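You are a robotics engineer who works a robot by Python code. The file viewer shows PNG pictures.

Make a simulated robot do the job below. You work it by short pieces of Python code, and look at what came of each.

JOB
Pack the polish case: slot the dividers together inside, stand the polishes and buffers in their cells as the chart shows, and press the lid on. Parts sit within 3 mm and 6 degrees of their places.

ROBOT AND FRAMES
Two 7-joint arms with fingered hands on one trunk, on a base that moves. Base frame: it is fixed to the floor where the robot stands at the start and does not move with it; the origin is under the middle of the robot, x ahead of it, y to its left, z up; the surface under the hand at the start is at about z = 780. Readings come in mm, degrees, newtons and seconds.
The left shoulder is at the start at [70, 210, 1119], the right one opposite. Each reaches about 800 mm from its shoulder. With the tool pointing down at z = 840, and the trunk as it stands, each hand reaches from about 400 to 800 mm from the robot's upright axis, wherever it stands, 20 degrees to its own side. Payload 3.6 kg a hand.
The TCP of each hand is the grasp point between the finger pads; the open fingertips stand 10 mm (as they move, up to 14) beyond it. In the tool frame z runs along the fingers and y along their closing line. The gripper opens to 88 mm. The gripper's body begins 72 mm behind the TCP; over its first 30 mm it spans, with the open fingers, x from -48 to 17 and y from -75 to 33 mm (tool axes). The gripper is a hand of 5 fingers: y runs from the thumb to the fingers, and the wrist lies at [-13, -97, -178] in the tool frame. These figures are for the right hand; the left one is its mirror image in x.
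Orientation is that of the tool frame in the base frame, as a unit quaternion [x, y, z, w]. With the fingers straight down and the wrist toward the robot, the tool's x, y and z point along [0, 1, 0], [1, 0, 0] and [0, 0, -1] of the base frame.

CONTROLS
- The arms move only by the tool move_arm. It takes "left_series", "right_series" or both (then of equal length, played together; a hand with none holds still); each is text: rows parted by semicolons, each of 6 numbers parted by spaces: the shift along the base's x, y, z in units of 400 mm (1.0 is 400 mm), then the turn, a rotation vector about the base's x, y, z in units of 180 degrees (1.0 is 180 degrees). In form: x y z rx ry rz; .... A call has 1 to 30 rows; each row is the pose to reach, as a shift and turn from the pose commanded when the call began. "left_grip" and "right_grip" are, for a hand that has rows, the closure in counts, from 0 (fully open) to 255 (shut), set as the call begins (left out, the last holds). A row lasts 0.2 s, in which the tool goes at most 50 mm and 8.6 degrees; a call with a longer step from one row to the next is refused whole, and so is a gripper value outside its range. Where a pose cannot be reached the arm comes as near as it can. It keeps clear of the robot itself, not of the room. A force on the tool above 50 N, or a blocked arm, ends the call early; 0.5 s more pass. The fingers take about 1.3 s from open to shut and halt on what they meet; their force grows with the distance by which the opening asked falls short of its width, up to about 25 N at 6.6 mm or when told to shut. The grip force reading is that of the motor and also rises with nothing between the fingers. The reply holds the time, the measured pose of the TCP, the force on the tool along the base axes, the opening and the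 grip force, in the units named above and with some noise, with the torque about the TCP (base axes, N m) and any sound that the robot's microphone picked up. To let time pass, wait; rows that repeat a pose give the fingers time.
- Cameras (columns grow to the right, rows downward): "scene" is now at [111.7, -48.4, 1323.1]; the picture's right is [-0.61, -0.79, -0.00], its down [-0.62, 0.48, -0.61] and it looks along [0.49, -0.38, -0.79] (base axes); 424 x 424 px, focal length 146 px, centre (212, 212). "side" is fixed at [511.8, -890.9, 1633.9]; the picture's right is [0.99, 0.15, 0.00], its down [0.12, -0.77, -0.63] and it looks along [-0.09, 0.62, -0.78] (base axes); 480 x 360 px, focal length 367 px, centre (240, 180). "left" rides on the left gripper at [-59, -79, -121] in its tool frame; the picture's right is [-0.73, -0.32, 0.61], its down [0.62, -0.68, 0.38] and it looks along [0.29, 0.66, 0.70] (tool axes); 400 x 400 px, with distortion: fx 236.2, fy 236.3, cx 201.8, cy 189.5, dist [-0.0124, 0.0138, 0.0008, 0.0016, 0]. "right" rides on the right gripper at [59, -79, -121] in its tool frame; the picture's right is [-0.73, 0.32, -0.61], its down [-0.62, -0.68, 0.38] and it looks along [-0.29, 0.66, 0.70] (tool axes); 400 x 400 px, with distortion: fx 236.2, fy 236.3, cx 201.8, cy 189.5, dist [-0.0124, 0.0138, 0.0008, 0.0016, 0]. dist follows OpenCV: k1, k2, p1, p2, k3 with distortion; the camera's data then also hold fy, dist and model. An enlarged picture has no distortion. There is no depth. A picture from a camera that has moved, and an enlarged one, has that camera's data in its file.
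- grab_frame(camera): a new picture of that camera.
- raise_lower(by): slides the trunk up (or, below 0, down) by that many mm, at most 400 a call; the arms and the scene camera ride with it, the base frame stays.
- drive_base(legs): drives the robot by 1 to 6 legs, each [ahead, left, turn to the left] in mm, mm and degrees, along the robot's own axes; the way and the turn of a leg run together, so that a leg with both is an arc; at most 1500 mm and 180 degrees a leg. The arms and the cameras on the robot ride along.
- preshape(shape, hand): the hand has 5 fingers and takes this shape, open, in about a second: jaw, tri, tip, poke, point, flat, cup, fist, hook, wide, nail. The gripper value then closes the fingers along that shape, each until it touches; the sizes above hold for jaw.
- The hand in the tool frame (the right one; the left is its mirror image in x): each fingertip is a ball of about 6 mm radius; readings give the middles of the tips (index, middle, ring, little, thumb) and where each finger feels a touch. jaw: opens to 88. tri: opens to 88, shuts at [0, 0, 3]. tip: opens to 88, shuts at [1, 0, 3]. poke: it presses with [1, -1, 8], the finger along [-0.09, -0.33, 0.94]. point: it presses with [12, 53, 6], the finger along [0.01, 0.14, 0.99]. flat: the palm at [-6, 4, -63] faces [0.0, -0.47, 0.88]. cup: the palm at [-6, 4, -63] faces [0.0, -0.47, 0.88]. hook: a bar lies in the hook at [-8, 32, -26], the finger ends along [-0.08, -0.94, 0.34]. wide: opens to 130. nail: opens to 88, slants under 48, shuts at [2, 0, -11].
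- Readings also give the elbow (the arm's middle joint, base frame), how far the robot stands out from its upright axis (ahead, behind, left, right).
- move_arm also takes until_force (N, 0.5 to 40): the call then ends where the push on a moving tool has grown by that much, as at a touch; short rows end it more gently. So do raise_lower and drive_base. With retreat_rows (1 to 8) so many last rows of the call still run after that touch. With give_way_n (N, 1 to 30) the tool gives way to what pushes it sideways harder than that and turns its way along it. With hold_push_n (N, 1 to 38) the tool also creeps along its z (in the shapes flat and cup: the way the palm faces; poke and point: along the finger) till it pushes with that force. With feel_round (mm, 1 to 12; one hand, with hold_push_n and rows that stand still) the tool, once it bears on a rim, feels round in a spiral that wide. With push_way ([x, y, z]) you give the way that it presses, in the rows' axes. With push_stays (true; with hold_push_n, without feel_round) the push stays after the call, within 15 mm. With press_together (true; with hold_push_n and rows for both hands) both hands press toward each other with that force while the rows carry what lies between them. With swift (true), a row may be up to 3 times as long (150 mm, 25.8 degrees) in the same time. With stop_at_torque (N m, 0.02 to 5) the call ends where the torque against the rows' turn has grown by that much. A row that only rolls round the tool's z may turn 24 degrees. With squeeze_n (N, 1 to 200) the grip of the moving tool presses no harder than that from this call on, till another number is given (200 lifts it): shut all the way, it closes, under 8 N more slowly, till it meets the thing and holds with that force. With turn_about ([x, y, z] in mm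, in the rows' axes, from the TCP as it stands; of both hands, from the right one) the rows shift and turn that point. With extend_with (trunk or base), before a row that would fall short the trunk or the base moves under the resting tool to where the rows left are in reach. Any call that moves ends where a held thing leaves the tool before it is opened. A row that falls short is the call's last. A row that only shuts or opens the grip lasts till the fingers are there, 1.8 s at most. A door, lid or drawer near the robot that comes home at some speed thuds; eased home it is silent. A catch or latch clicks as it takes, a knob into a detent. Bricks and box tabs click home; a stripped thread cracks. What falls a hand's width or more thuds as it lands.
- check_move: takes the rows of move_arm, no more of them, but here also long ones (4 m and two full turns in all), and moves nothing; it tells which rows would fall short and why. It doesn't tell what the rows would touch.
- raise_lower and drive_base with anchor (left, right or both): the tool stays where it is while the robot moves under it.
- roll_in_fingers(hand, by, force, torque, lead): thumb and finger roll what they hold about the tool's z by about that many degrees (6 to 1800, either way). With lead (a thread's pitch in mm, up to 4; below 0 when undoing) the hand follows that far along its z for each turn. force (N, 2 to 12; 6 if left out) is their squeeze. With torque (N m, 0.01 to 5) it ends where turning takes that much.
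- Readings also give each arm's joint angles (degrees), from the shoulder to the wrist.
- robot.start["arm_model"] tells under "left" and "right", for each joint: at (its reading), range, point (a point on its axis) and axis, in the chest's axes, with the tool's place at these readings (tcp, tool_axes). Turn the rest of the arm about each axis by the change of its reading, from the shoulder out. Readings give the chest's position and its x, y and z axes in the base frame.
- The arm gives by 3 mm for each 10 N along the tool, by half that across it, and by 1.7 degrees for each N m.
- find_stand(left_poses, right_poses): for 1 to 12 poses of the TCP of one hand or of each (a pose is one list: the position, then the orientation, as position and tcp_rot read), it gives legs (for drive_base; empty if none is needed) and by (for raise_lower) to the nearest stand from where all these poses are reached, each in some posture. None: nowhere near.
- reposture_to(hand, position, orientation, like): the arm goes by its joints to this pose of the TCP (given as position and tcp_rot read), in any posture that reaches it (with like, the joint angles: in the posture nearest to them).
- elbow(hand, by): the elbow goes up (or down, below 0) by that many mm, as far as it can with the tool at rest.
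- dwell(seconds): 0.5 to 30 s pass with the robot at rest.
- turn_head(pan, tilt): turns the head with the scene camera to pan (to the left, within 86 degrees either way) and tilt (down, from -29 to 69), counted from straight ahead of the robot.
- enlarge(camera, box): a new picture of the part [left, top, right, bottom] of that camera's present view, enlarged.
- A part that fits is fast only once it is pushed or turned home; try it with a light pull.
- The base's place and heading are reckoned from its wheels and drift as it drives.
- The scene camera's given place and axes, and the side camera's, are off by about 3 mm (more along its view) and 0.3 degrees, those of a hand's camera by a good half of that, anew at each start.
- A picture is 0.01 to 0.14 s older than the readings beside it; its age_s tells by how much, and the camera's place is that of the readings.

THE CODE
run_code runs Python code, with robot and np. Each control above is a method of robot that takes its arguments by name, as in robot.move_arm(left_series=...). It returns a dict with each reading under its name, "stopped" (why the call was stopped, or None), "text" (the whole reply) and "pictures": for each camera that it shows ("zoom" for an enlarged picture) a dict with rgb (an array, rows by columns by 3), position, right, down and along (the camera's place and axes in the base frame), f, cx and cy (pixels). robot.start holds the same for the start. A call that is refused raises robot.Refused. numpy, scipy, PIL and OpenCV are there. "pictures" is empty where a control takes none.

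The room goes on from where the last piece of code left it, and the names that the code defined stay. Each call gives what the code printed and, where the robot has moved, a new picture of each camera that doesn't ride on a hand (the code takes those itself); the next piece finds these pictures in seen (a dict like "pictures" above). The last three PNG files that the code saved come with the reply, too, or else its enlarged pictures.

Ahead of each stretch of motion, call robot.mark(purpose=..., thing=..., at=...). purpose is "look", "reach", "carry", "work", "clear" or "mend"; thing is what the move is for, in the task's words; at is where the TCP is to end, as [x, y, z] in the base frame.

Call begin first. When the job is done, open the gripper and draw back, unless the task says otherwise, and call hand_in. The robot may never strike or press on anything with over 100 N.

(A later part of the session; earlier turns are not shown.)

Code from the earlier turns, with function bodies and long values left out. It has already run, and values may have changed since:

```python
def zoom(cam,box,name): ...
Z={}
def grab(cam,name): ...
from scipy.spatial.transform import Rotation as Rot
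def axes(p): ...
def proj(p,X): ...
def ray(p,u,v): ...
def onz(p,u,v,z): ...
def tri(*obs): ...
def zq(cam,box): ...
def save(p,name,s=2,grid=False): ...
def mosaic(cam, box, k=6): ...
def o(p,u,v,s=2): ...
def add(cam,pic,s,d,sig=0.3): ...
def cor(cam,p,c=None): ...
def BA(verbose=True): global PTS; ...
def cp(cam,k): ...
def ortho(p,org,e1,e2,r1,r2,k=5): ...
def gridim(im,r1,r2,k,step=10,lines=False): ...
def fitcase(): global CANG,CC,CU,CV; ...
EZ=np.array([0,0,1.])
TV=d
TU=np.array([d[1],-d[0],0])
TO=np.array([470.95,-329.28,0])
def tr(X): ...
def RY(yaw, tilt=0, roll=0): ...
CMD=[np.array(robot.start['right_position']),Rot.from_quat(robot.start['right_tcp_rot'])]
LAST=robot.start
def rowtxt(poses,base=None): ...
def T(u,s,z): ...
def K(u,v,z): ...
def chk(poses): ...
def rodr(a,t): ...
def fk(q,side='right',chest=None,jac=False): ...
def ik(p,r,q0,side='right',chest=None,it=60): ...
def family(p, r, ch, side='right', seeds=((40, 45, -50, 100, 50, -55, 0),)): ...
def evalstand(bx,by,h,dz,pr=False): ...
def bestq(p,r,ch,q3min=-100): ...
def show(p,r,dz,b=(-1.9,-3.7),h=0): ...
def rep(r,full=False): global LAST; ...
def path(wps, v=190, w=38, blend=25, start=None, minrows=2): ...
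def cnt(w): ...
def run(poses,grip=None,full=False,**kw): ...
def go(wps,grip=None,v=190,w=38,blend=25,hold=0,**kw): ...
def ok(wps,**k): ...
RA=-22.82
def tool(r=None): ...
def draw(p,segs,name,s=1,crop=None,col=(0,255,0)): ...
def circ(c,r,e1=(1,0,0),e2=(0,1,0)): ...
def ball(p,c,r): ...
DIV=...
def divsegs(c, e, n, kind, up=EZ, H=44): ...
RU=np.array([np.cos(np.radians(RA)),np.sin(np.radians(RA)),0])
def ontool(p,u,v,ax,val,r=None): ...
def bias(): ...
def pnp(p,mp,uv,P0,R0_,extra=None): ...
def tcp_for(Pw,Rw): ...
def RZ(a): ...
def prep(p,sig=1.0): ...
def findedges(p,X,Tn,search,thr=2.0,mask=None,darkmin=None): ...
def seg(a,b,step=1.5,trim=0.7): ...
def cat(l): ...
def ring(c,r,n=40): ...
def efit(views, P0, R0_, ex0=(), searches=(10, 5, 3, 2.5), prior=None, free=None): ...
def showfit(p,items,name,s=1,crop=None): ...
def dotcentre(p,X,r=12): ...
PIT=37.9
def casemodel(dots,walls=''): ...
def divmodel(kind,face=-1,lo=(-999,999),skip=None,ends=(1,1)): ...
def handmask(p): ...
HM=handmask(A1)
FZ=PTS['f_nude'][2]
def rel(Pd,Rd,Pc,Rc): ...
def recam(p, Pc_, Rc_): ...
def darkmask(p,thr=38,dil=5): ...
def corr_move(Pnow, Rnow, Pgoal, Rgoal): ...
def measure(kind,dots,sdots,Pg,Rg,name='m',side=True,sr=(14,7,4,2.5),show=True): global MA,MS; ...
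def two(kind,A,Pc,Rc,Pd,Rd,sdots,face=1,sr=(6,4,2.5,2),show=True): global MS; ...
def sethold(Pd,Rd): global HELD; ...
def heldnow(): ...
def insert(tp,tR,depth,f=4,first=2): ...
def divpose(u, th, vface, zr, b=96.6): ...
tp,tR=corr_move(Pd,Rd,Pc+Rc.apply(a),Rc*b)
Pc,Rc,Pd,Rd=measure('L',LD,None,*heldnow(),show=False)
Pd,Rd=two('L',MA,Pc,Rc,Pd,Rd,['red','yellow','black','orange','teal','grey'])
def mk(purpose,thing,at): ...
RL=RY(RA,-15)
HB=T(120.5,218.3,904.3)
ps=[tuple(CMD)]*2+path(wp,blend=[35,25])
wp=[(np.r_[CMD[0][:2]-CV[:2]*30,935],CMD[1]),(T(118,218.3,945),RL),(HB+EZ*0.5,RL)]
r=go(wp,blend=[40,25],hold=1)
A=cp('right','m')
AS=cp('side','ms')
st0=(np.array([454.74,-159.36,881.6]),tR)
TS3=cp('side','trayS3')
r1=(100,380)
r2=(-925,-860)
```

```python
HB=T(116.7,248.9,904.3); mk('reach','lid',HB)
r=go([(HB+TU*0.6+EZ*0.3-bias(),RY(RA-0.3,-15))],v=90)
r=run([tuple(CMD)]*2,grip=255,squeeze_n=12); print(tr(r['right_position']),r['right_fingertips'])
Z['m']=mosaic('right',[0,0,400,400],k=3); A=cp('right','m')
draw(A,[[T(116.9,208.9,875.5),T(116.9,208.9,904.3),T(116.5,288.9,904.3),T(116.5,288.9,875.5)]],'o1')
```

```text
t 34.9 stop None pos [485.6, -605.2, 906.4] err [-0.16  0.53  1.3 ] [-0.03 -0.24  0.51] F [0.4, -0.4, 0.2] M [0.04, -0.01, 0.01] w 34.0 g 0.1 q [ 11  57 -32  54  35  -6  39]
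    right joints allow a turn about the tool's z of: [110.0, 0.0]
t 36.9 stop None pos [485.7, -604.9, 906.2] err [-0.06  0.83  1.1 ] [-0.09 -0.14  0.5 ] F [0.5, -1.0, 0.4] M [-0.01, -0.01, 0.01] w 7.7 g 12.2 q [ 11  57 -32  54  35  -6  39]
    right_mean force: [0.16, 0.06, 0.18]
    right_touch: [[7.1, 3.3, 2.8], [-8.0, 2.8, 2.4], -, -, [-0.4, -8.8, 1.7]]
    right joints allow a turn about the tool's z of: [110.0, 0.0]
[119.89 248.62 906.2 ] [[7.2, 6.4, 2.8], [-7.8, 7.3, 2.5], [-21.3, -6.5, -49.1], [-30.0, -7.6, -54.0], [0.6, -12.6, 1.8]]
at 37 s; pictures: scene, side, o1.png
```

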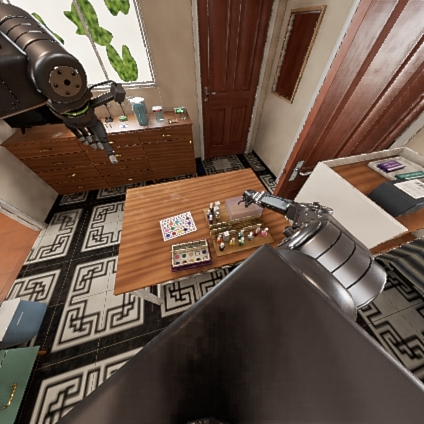

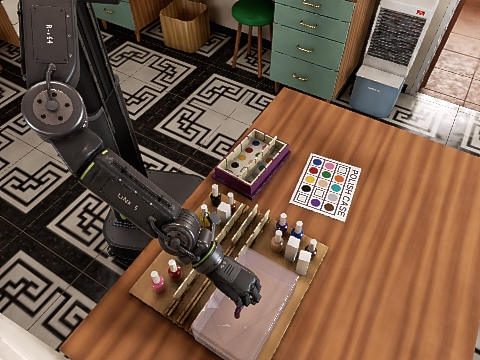

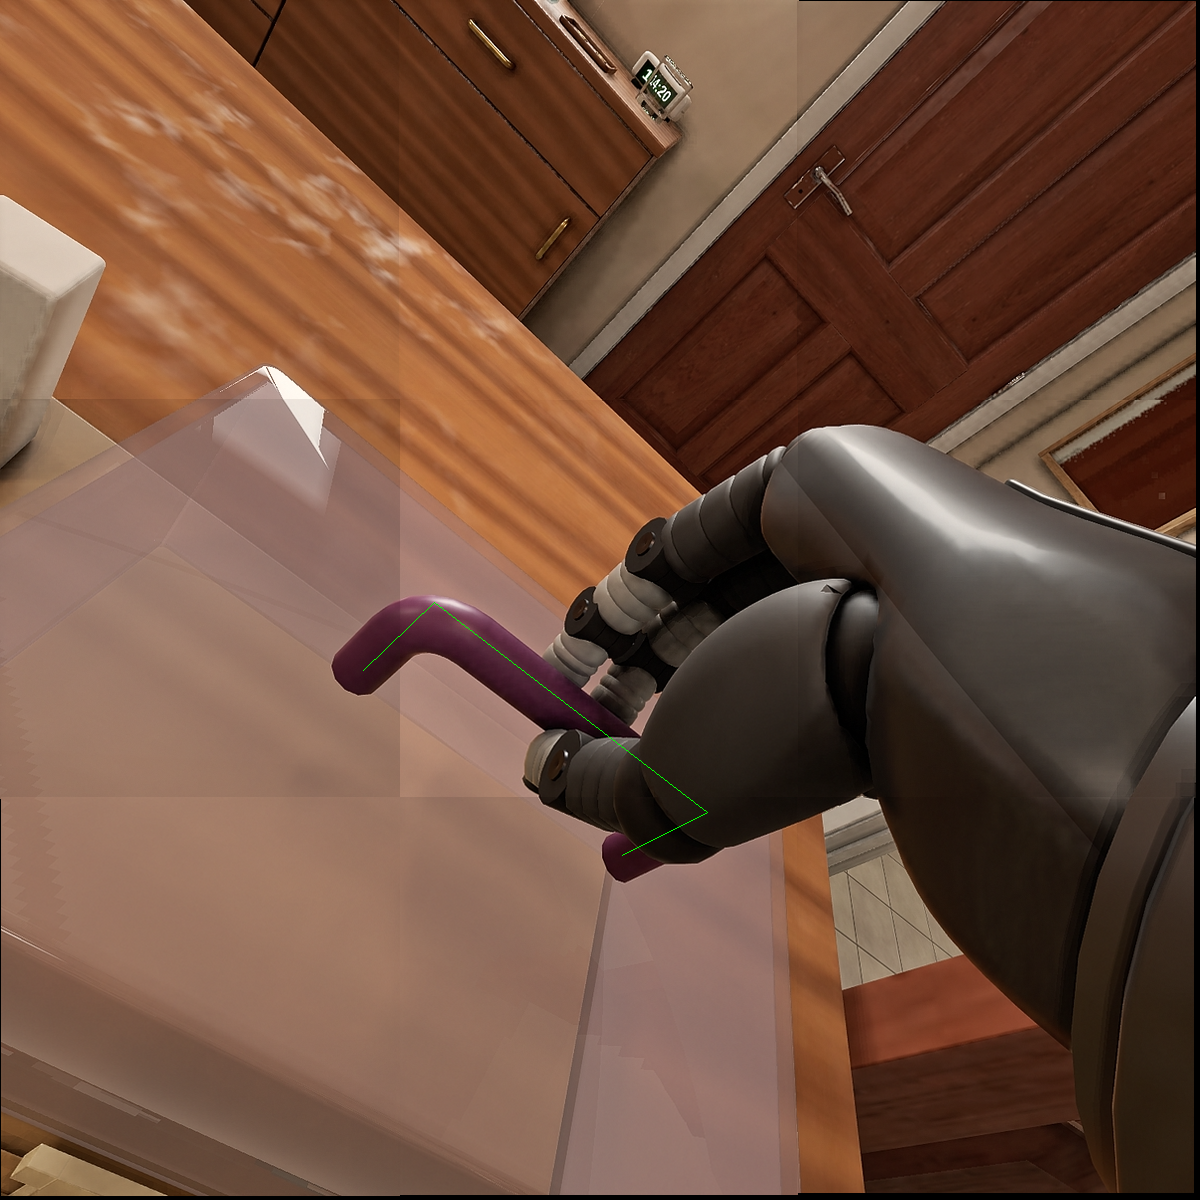

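```python
p0,R_0=CMD[0].copy(),CMD[1]; p1=p0+TU*36+TV*12
mk('carry','lid',p1)
wp=[(p0+EZ*5,R_0),(p1+EZ*5,R_0),(p1-EZ*0.5,R_0)]
if ok(wp):
    r=go(wp,v=55,blend=5,hold=1); print(tr(r['right_position']),r['right_fingertips'])
    Z['m']=mosaic('right',[0,0,400,400],k=3); A=cp('right','m')
    draw(A,[[T(152.9,196.9,875.5),T(152.9,196.9,904.3),T(152.5,276.9,904.3),T(152.5,276.9,875.5)]],'o1')
    Z['trayS3']=mosaic('side',[120,175,340,360]); TS3=cp('side','trayS3'); r1=(-20,400);r2=(-250,60)
    save(gridim(ortho(TS3,TO+EZ*875.5,-TV,-TU,r1,r2,3),r1,r2,3),'o2',1)
```

```text
2 every row is in reach
t 39.1 stop None pos [522.4, -608.6, 904.9] err [-1.2  -0.07  0.3 ] [ 0.03 -0.33  0.52] F [-1.5, 0.9, 3.5] M [0.01, 0.02, 0.0] w 6.5 g 12.0 q [ 32  56 -64  40  50   0  39]
    right_touch: [[7.5, 3.2, 3.4], [-5.0, 2.9, 3.2], -, -, [0.9, -9.0, 1.9]]
    right joints allow a turn about the tool's z of: [0.0, 0.0]
[155.18 237.88 904.9 ] [[7.2, 6.4, 2.8], [-5.8, 6.4, 2.7], [-20.9, -3.8, -54.3], [-31.4, -5.0, -59.5], [0.7, -12.8, 1.6]]
at 39 s; pictures: scene, side, o1.png, o2.png
```

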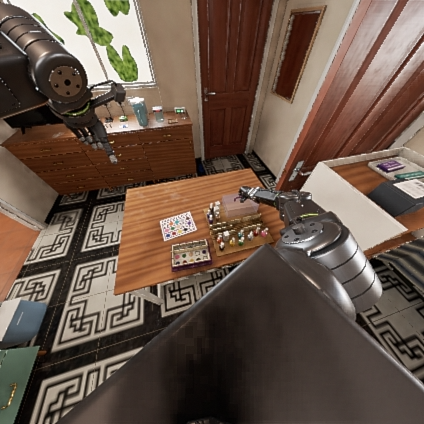

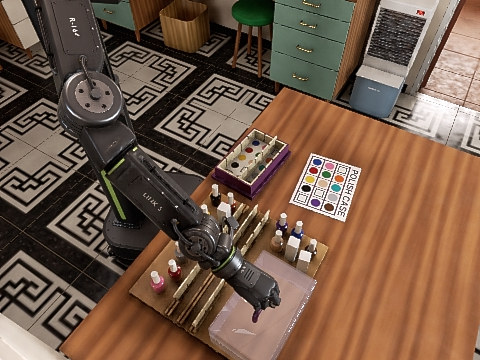

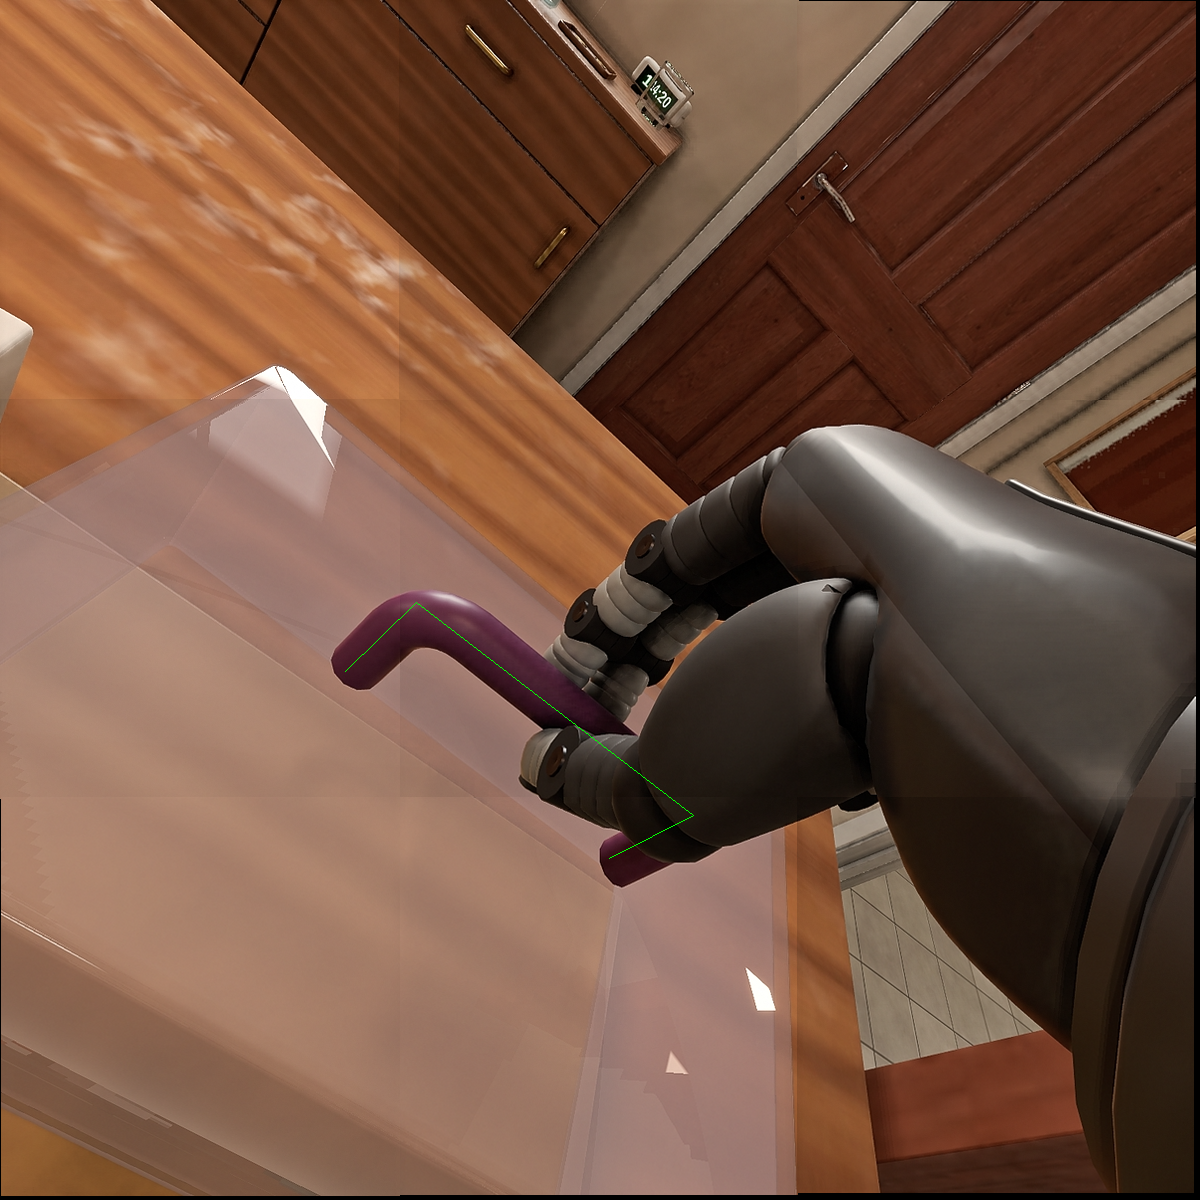

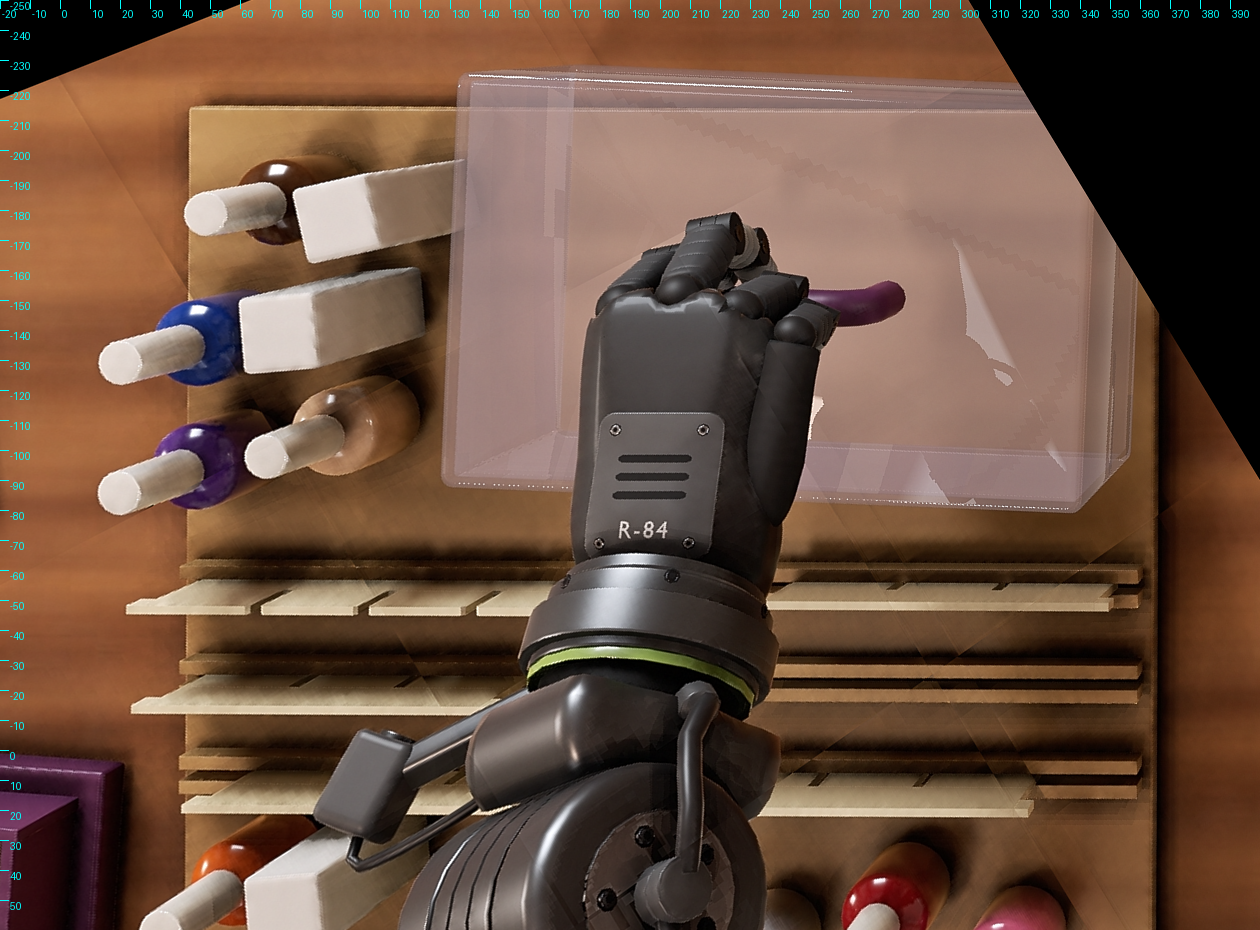

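```python
mk('clear','lid',CMD[0]+EZ*40)
r=run([tuple(CMD)]*2+path([(CMD[0]+EZ*42,CMD[1])],v=120),grip=cnt(28))
mk('reach','second long divider',T(35.6,98.7,828))
wp=[(T(36,98.7,950),RY(RA)),(T(35.6,98.7,868),RY(RA))]
if ok(wp):
    r=go(wp,v=160,blend=20,hold=1,grip=cnt(15)); print(tr(r['right_position']),r['right_fingertips'])
def rackcheck(name,show=True):
    Z['m']=mosaic('right',[0,0,400,400],k=3); A=cp('right','m'); u,s,k=DIV[name]
    fn0=divmodel(k)
    def fn(e):
        X,Tn=fn0(e); g=X[:,2]>-30; return X[g],Tn[g]
    P,R,x,st=efit([(A,fn,HM,1)],T(u,s,835),RZ(RA),searches=(12,7,4,2.5),free=[0,1,2,5]); print(name,'at',tr(P),x[5],st,'from tcp',tr(P)-tr(LAST['right_position']))
    if show: showfit(A,[P+R.apply(fn(())[0])],'o1')
    return P
Pk=rackcheck('L2')
```

```text
t 42.6 stop None pos [523.7, -605.9, 946.8] err [0.1  2.63 0.2 ] [ 0.04 -0.17  0.67] F [-0.6, 0.3, -0.1] M [-0.01, 0.0, 0.0] w 28.8 g 0.1 q [ 23  61 -45  54  42 -10  40]
    right joints allow a turn about the tool's z of: [100.0, 0.0]
10 every row is in reach
t 46.0 stop None pos [465.4, -434.8, 867.0] err [-0.34 -0.73 -1.  ] [ 0.19 -0.29  0.23] F [0.6, 0.3, -0.2] M [-0.04, 0.03, 0.01] w 14.0 g 0.1 q [  6  51 -32  80  17 -37  58]
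    right joints allow a turn about the tool's z of: [60.0, -20.0]
[ 35.57  99.5  867.  ] [[7.2, 13.1, 2.8], [-6.0, 13.2, 2.7], [-20.6, -5.8, -47.0], [-31.1, -6.3, -51.9], [0.2, -13.9, 2.3]]
L2 at [ 33.96  98.15 835.33] -0.2054960506767934 (254, 0.13, 0.96) from tcp [ -1.6   -1.35 -31.67]
at 46 s; pictures: scene, side, o1.png
```

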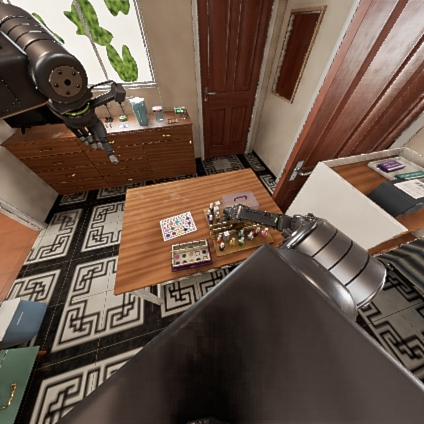

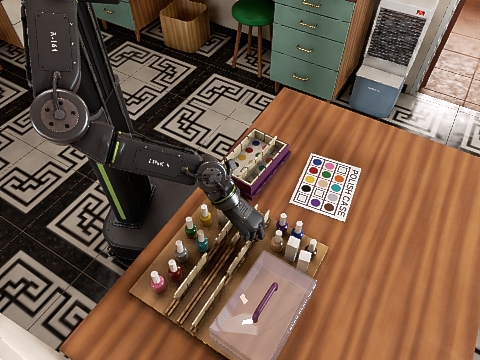

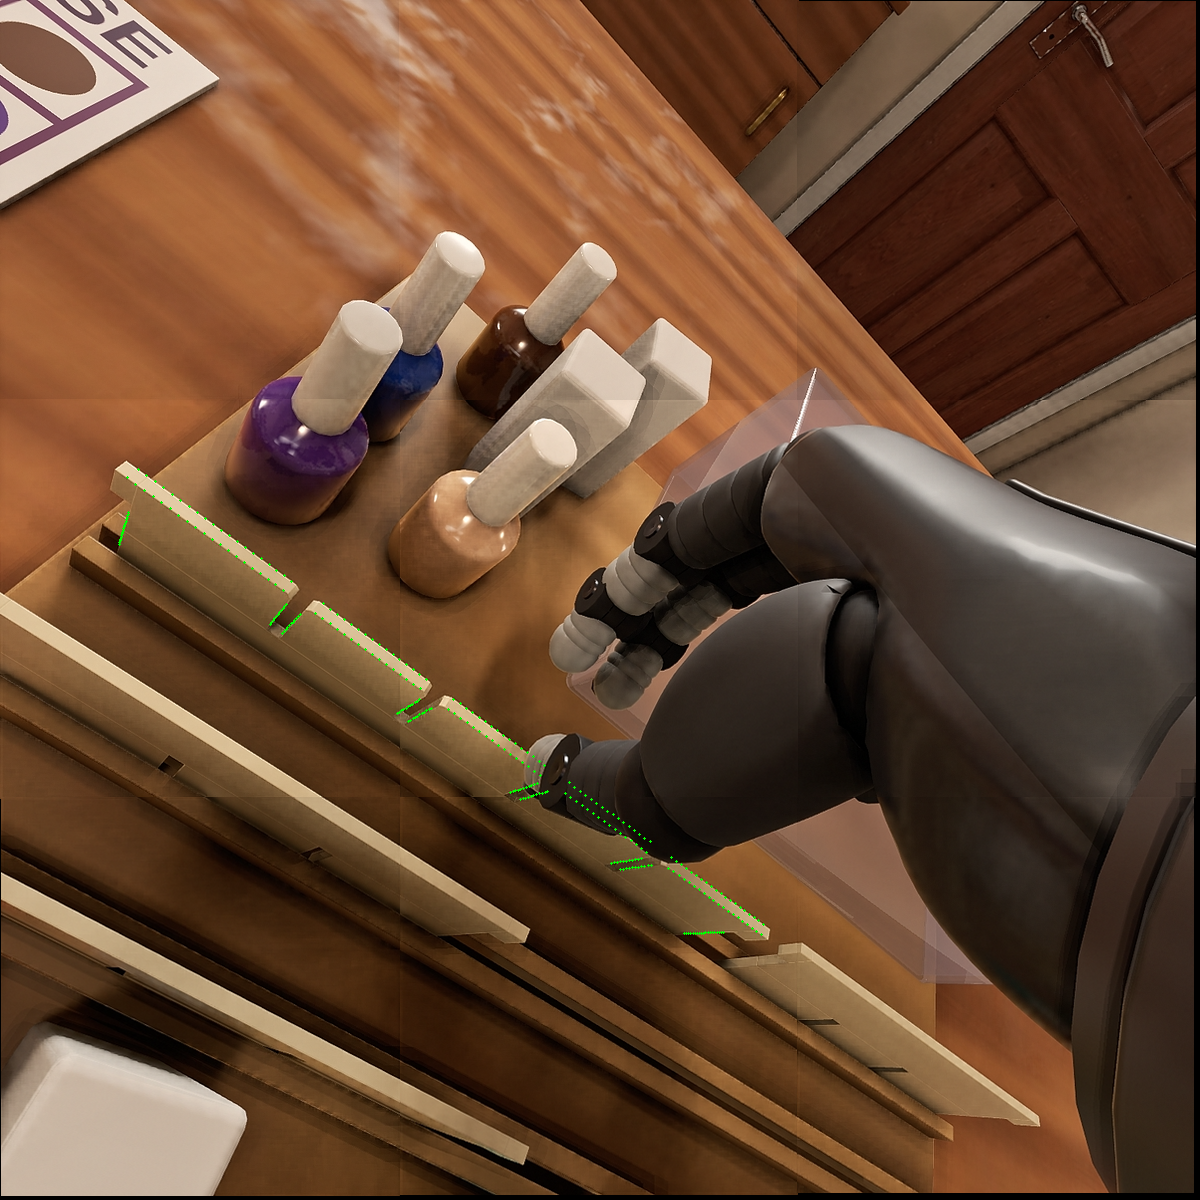

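```python
r=go([(np.r_[(Pk+RU*0.6)[:2],826.5],RY(RA))],v=90)
r=run([tuple(CMD)]*2,grip=255,squeeze_n=8); print(tr(r['right_position']),r['right_fingertips'])
HELD=(np.array([0,-0.6,-8.]),RY(RA).inv()*RZ(RA))
mk('carry','second long divider',K(-19,0,834))
tp,tR=tcp_for(K(-PIT/2,0,FZ+33+44+10),RZ(CANG+3))
wp=[(np.r_[CMD[0][:2],850],CMD[1]),(np.r_[CMD[0][:2],935],CMD[1]),(np.r_[tp[:2],935],tR),(tp,tR)]
if ok(wp):
    r=go(wp,v=150,blend=[5,25,25],hold=2); print(r['right_fingertips'])
def autodiv(A,kind,fn=None,span=1):
    P0,R0_=heldnow(); best=None; fn=fn or divmodel(kind)
    for yaw in (0,-5*span,5*span,-10*span):
      for tl in (0,4*span):
        for rl in (0,-4*span,4*span):
            Rg=R0_*Rot.from_euler('ZYX',[yaw,tl,rl],degrees=True)
            P,R,x,st=efit([(A,fn,HM,1)],P0,Rg,searches=(22,14,8,4,2.5),prior=[1,1,1,3,3,3])
            sc=st[0]*st[2]/(0.3+st[1])
            if best is None or sc>best[0]: best=(sc,P,R,st)
            if st[1]<0.2 and st[2]>0.95 and st[0]>0.7*len(fn(())[0]): return P,R,st
    return best[1:]
def hover(kind,dots,sdots,face=1,auto=True,fn=None):
    global MA,Pc,Rc,Pd,Rd
    Z['m']=mosaic('right',[0,0,400,400],k=3); MA=A=cp('right','m')
    Pc,Rc,x,st=efit([(A,casemodel(dots),HM,1)],CC+EZ*FZ,RZ(CANG),free=[0,1,2,5],searches=(14,7,3,2.5)); print('case',Pc,x[5],st)
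    if auto: Pd,Rd,st=autodiv(A,kind,fn)
    else: Pd,Rd,x,st=efit([(A,fn or divmodel(kind),HM,1)],*heldnow(),searches=(12,7,4,2.5))
    print('hand',rel(Pd,Rd,Pc,Rc),st)
    Pd,Rd=two(kind,A,Pc,Rc,Pd,Rd,sdots,face,sr=(4,2.5,2)); sethold(Pd,Rd)
hover('L',['blue','red','yellow','black'],['red','yellow','black','orange','teal','grey'])
```

```text
t 47.2 stop None pos [463.3, -433.9, 826.0] err [-1.69 -0.73 -0.5 ] [ 0.19 -0.29  0.23] F [1.0, 0.7, 0.4] M [0.0, 0.01, 0.04] w 14.0 g 0.0 q [  7  45 -33  70  14 -31  57]
    right joints allow a turn about the tool's z of: [100.0, -20.0]
t 48.6 stop None pos [463.0, -433.7, 825.9] err [-1.99 -0.53 -0.6 ] [-0.   -0.41  0.07] F [0.4, -0.3, 0.7] M [-0.01, -0.04, 0.02] w 0.1 g 7.9 q [  7  45 -33  70  13 -31  57]
    right_mean force: [0.32, -0.21, 0.06]
    right_touch: [[8.3, 1.4, 2.6], [-8.1, 0.6, 4.6], -, -, [0.2, -1.7, 2.1]]
    right joints allow a turn about the tool's z of: [100.0, -20.0]
[ 32.93  99.41 825.9 ] [[7.2, 5.2, 3.1], [-8.5, 5.3, 4.3], [-20.7, -6.0, -49.5], [-30.0, -7.1, -53.7], [-0.1, -5.9, 1.6]]
15 every row is in reach
t 52.9 stop None pos [420.4, -140.1, 875.8] err [-0.22  1.85 -0.51] [ 0.16 -0.03  0.44] F [-0.8, -0.5, -0.5] M [0.01, 0.04, -0.02] w 0.1 g 8.0 q [ -2  15 -34  99 -22 -70  64]
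    right_mean force: [0.03, 0.19, -0.47]
    right_touch: [[7.1, 2.6, 3.2], [-6.8, 0.9, 3.2], -, -, [-0.3, -2.2, 2.2]]
    right joints allow a turn about the tool's z of: [30.0, -250.0]
[[6.4, 6.5, 2.6], [-7.4, 5.3, 3.3], [-21.4, -3.4, -53.9], [-31.5, -3.4, -59.0], [-0.1, -5.9, 1.6]]
case [ 436.83 -150.42  796.75] -0.0006017861759647416 (95, 0.24, 0.96)
hand (array([-17.78,   1.86,  87.68]), array([-0.65,  4.42, -1.2 ])) (333, 0.14, 0.97)
case side [ 437.04 -150.41  797.31] -0.030550771496617644 (129, 0.1, 0.88)
rel two [-17.62   1.86  87.45] [-0.64  4.5  -1.17] (579, 0.18, 0.97)
 bottom ends [-20.15  97.58  41.62] [-22.01 -95.57  45.57]
held [-0.05  1.69 -8.4 ] [-4.09  4.45 -1.33]
at 53 s; pictures: scene, side, o1.png, o2.png
```

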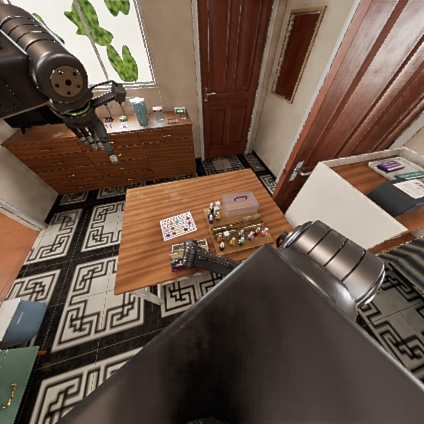

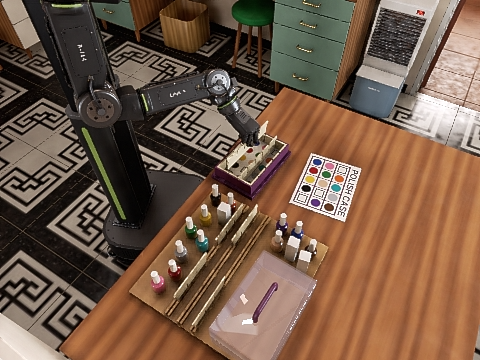

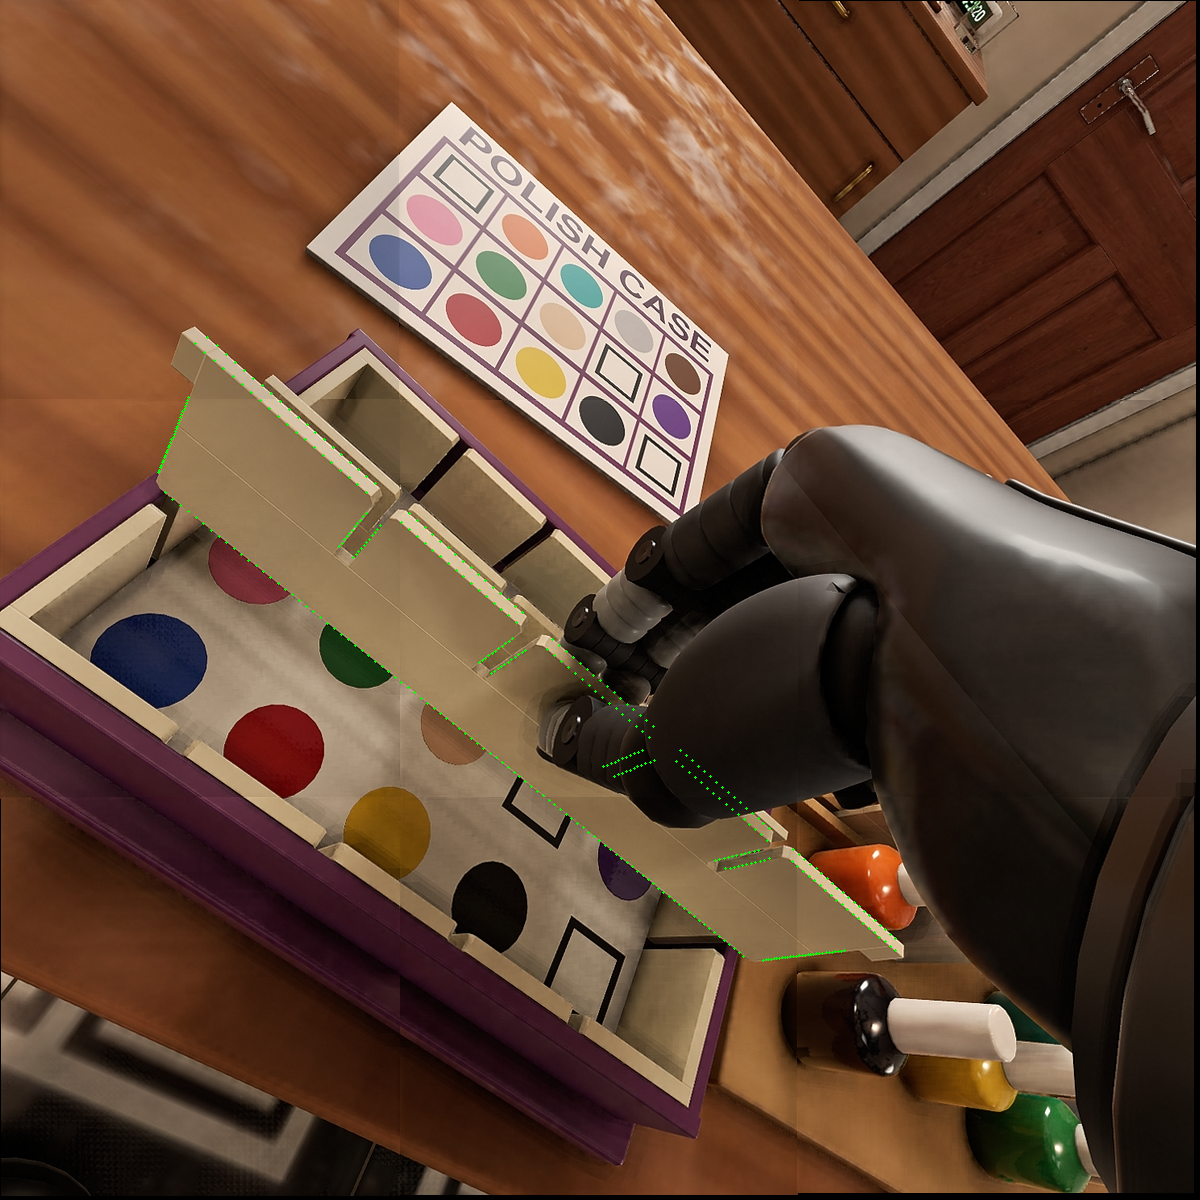

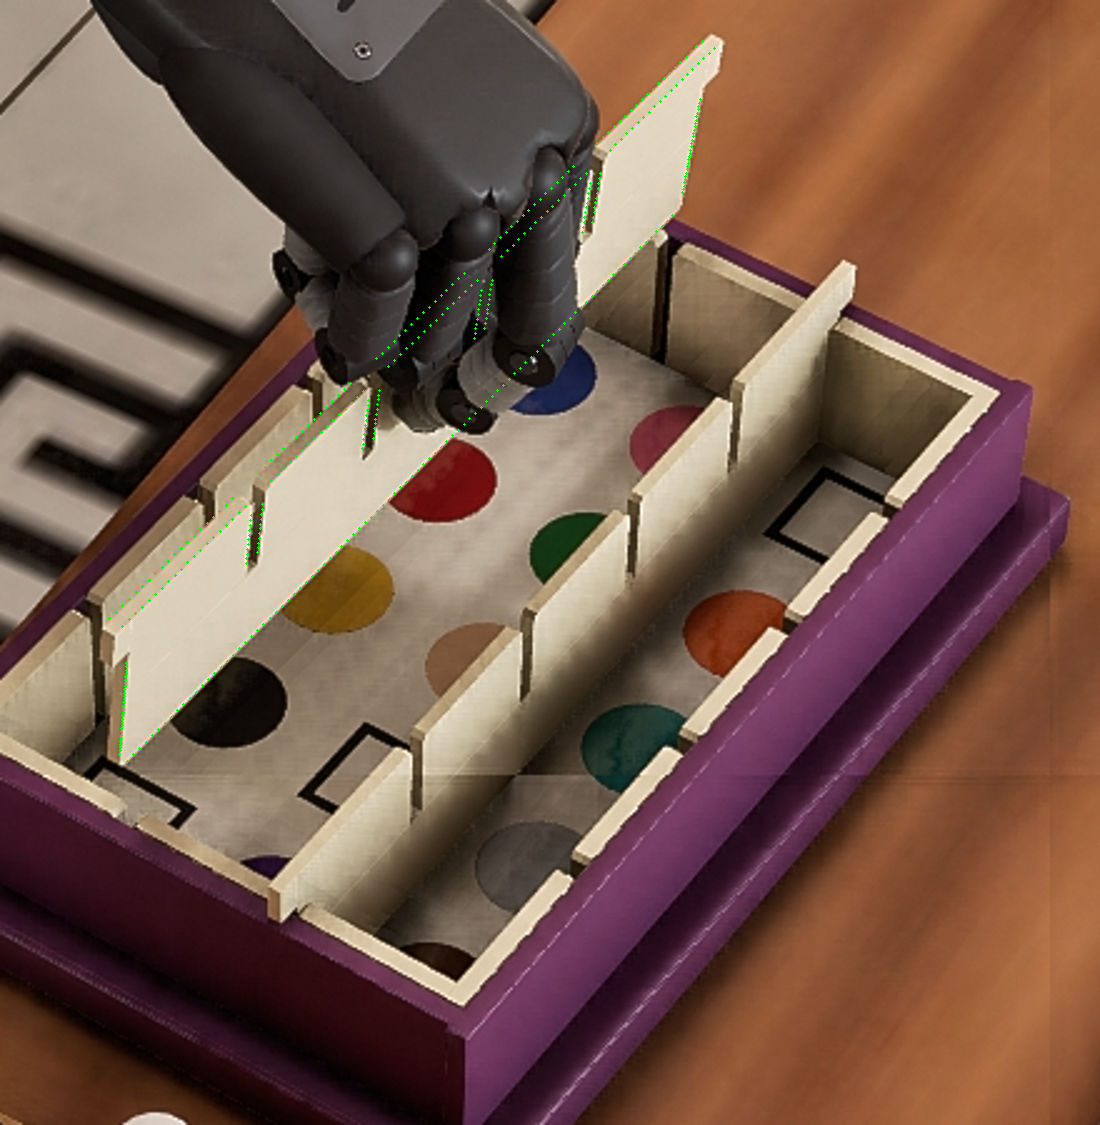

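```python
def cm(a,b): return corr_move(Pd,Rd,Pc+Rc.apply(a),Rc*b)
wp=[cm(*divpose(-PIT/2,2.5,95.6,43.5)),cm(*divpose(-PIT/2,2.5,95.6,38)),cm(*divpose(-PIT/2,2.5,97.1,35.3))]
r=run(path(wp[:1],v=30,w=8)+path(wp[1:],v=15,w=8,blend=1,start=wp[0]),until_force=3); print(r['right_fingertips'])
hover('L',['blue','red','yellow','black'],['red','yellow','black','orange','teal','grey'],auto=False)
```

```text
t 55.7 stop None pos [420.6, -139.6, 863.5] err [ 0.5   1.91 -0.31] [ 0.07 -0.16  0.07] F [-0.2, 0.4, -0.3] M [0.02, -0.03, -0.01] w 0.1 g 8.1 q [ -3  14 -36  96 -29 -67  68]
    right_touch: [[6.6, 1.9, 2.7], [-7.5, 2.0, 3.1], -, -, [0.3, -3.2, 2.8]]
    right joints allow a turn about the tool's z of: [40.0, -260.0]
[[6.4, 6.5, 2.6], [-7.4, 5.3, 3.3], [-21.4, -3.4, -53.9], [-31.5, -3.4, -59.0], [-0.1, -5.9, 1.6]]
case [ 436.44 -148.62  797.88] 0.0010361242105655446 (83, 0.2, 0.93)
hand (array([-20.09,   1.29,  75.3 ]), array([0.67, 0.15, 1.32])) (333, 0.16, 0.98)
case side [ 437.06 -150.42  797.31] -0.022426997536386058 (112, 0.17, 0.86)
rel two [-19.9    1.29  75.08] [0.71 0.24 1.39] (611, 0.22, 0.97)
 bottom ends [-21.29  98.91  33.43] [-18.91 -94.21  28.75]
held [ 0.21 -0.93 -9.56] [-2.99  4.83  2.63]
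at 56 s; pictures: scene, side, o1.png, o2.png
```

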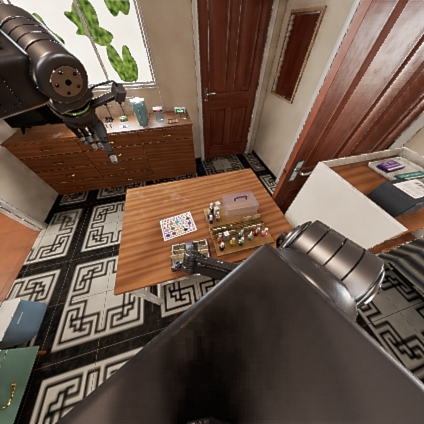

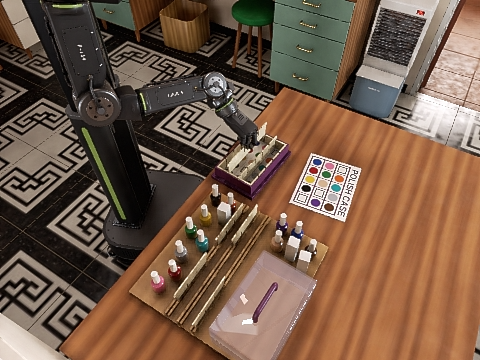

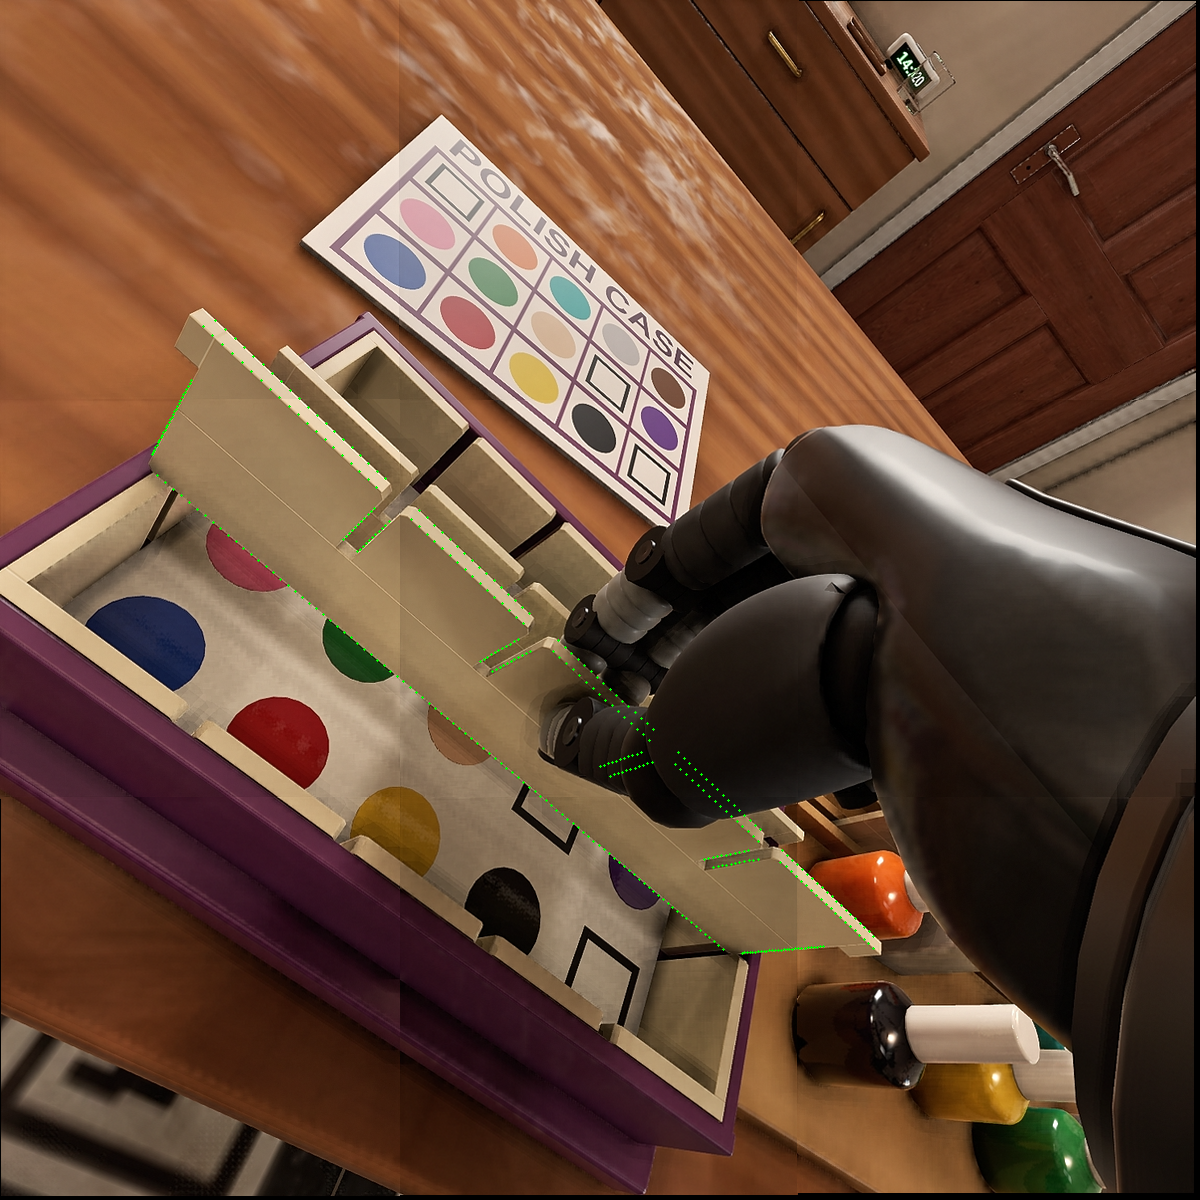

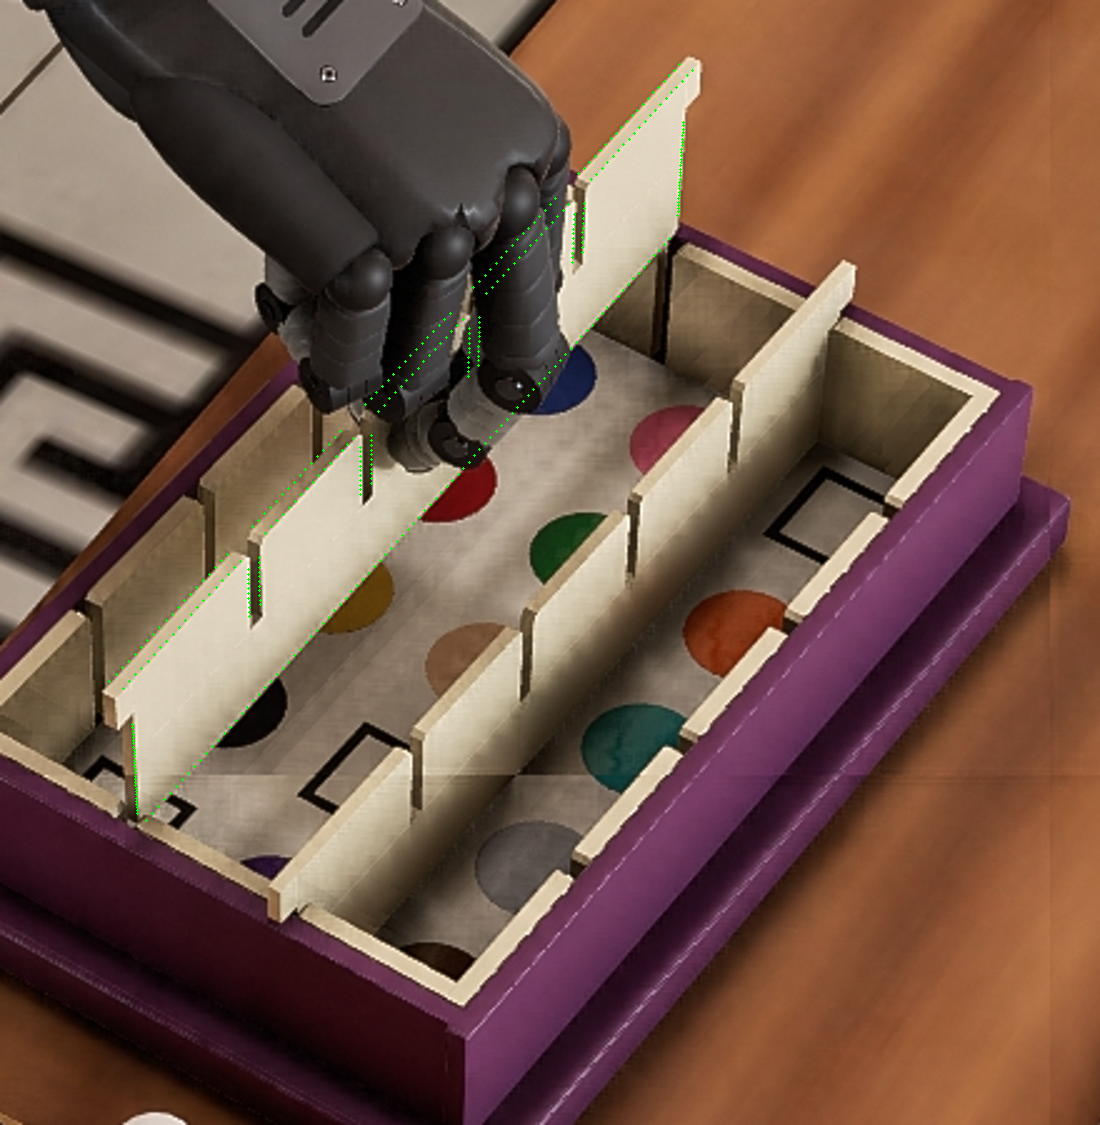

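```python
def divposeR(u,th,vface,zl,b=96.6):
    a,r_=divpose(u,th,vface,zl,b); return a*[1,-1,1],r_.inv()
wp=[cm(*divposeR(-PIT/2,2.0,97.2,35.2))]
r=run(path(wp,v=15,w=6)+wp,until_force=3)
hover('L',['blue','red','yellow','black'],['red','yellow','black','orange','teal','grey'],auto=False)
```

```text
t 56.5 stop None pos [417.5, -142.8, 863.8] err [-2.02  2.05 -0.73] [0.09 0.07 0.39] F [-0.2, 0.4, -0.5] M [0.0, -0.02, -0.02] w 0.1 g 7.9 q [ -4  15 -35  96 -29 -67  69]
    right_touch: [[7.2, 1.3, 2.6], [-6.8, 0.5, 3.2], -, -, [-0.6, -2.5, 1.8]]
    right joints allow a turn about the tool's z of: [40.0, -90.0]
case [ 436.46 -148.8   798.13] -0.046293050095318644 (86, 0.22, 0.98)
hand (array([-19.6 ,  -1.15,  75.35]), array([-0.  ,  0.02, -1.56])) (332, 0.18, 0.96)
case side [ 437.06 -150.41  797.31] -0.02600805700518658 (113, 0.19, 0.83)
rel two [-19.4   -1.12  75.1 ] [-0.02  0.09 -1.56] (612, 0.22, 0.96)
 bottom ends [-19.44  94.25  28.49] [-19.5  -98.88  33.75]
held [ 1.87  1.11 -9.41] [-3.38  4.73 -0.87]
at 57 s; pictures: scene, side, o1.png, o2.png
```

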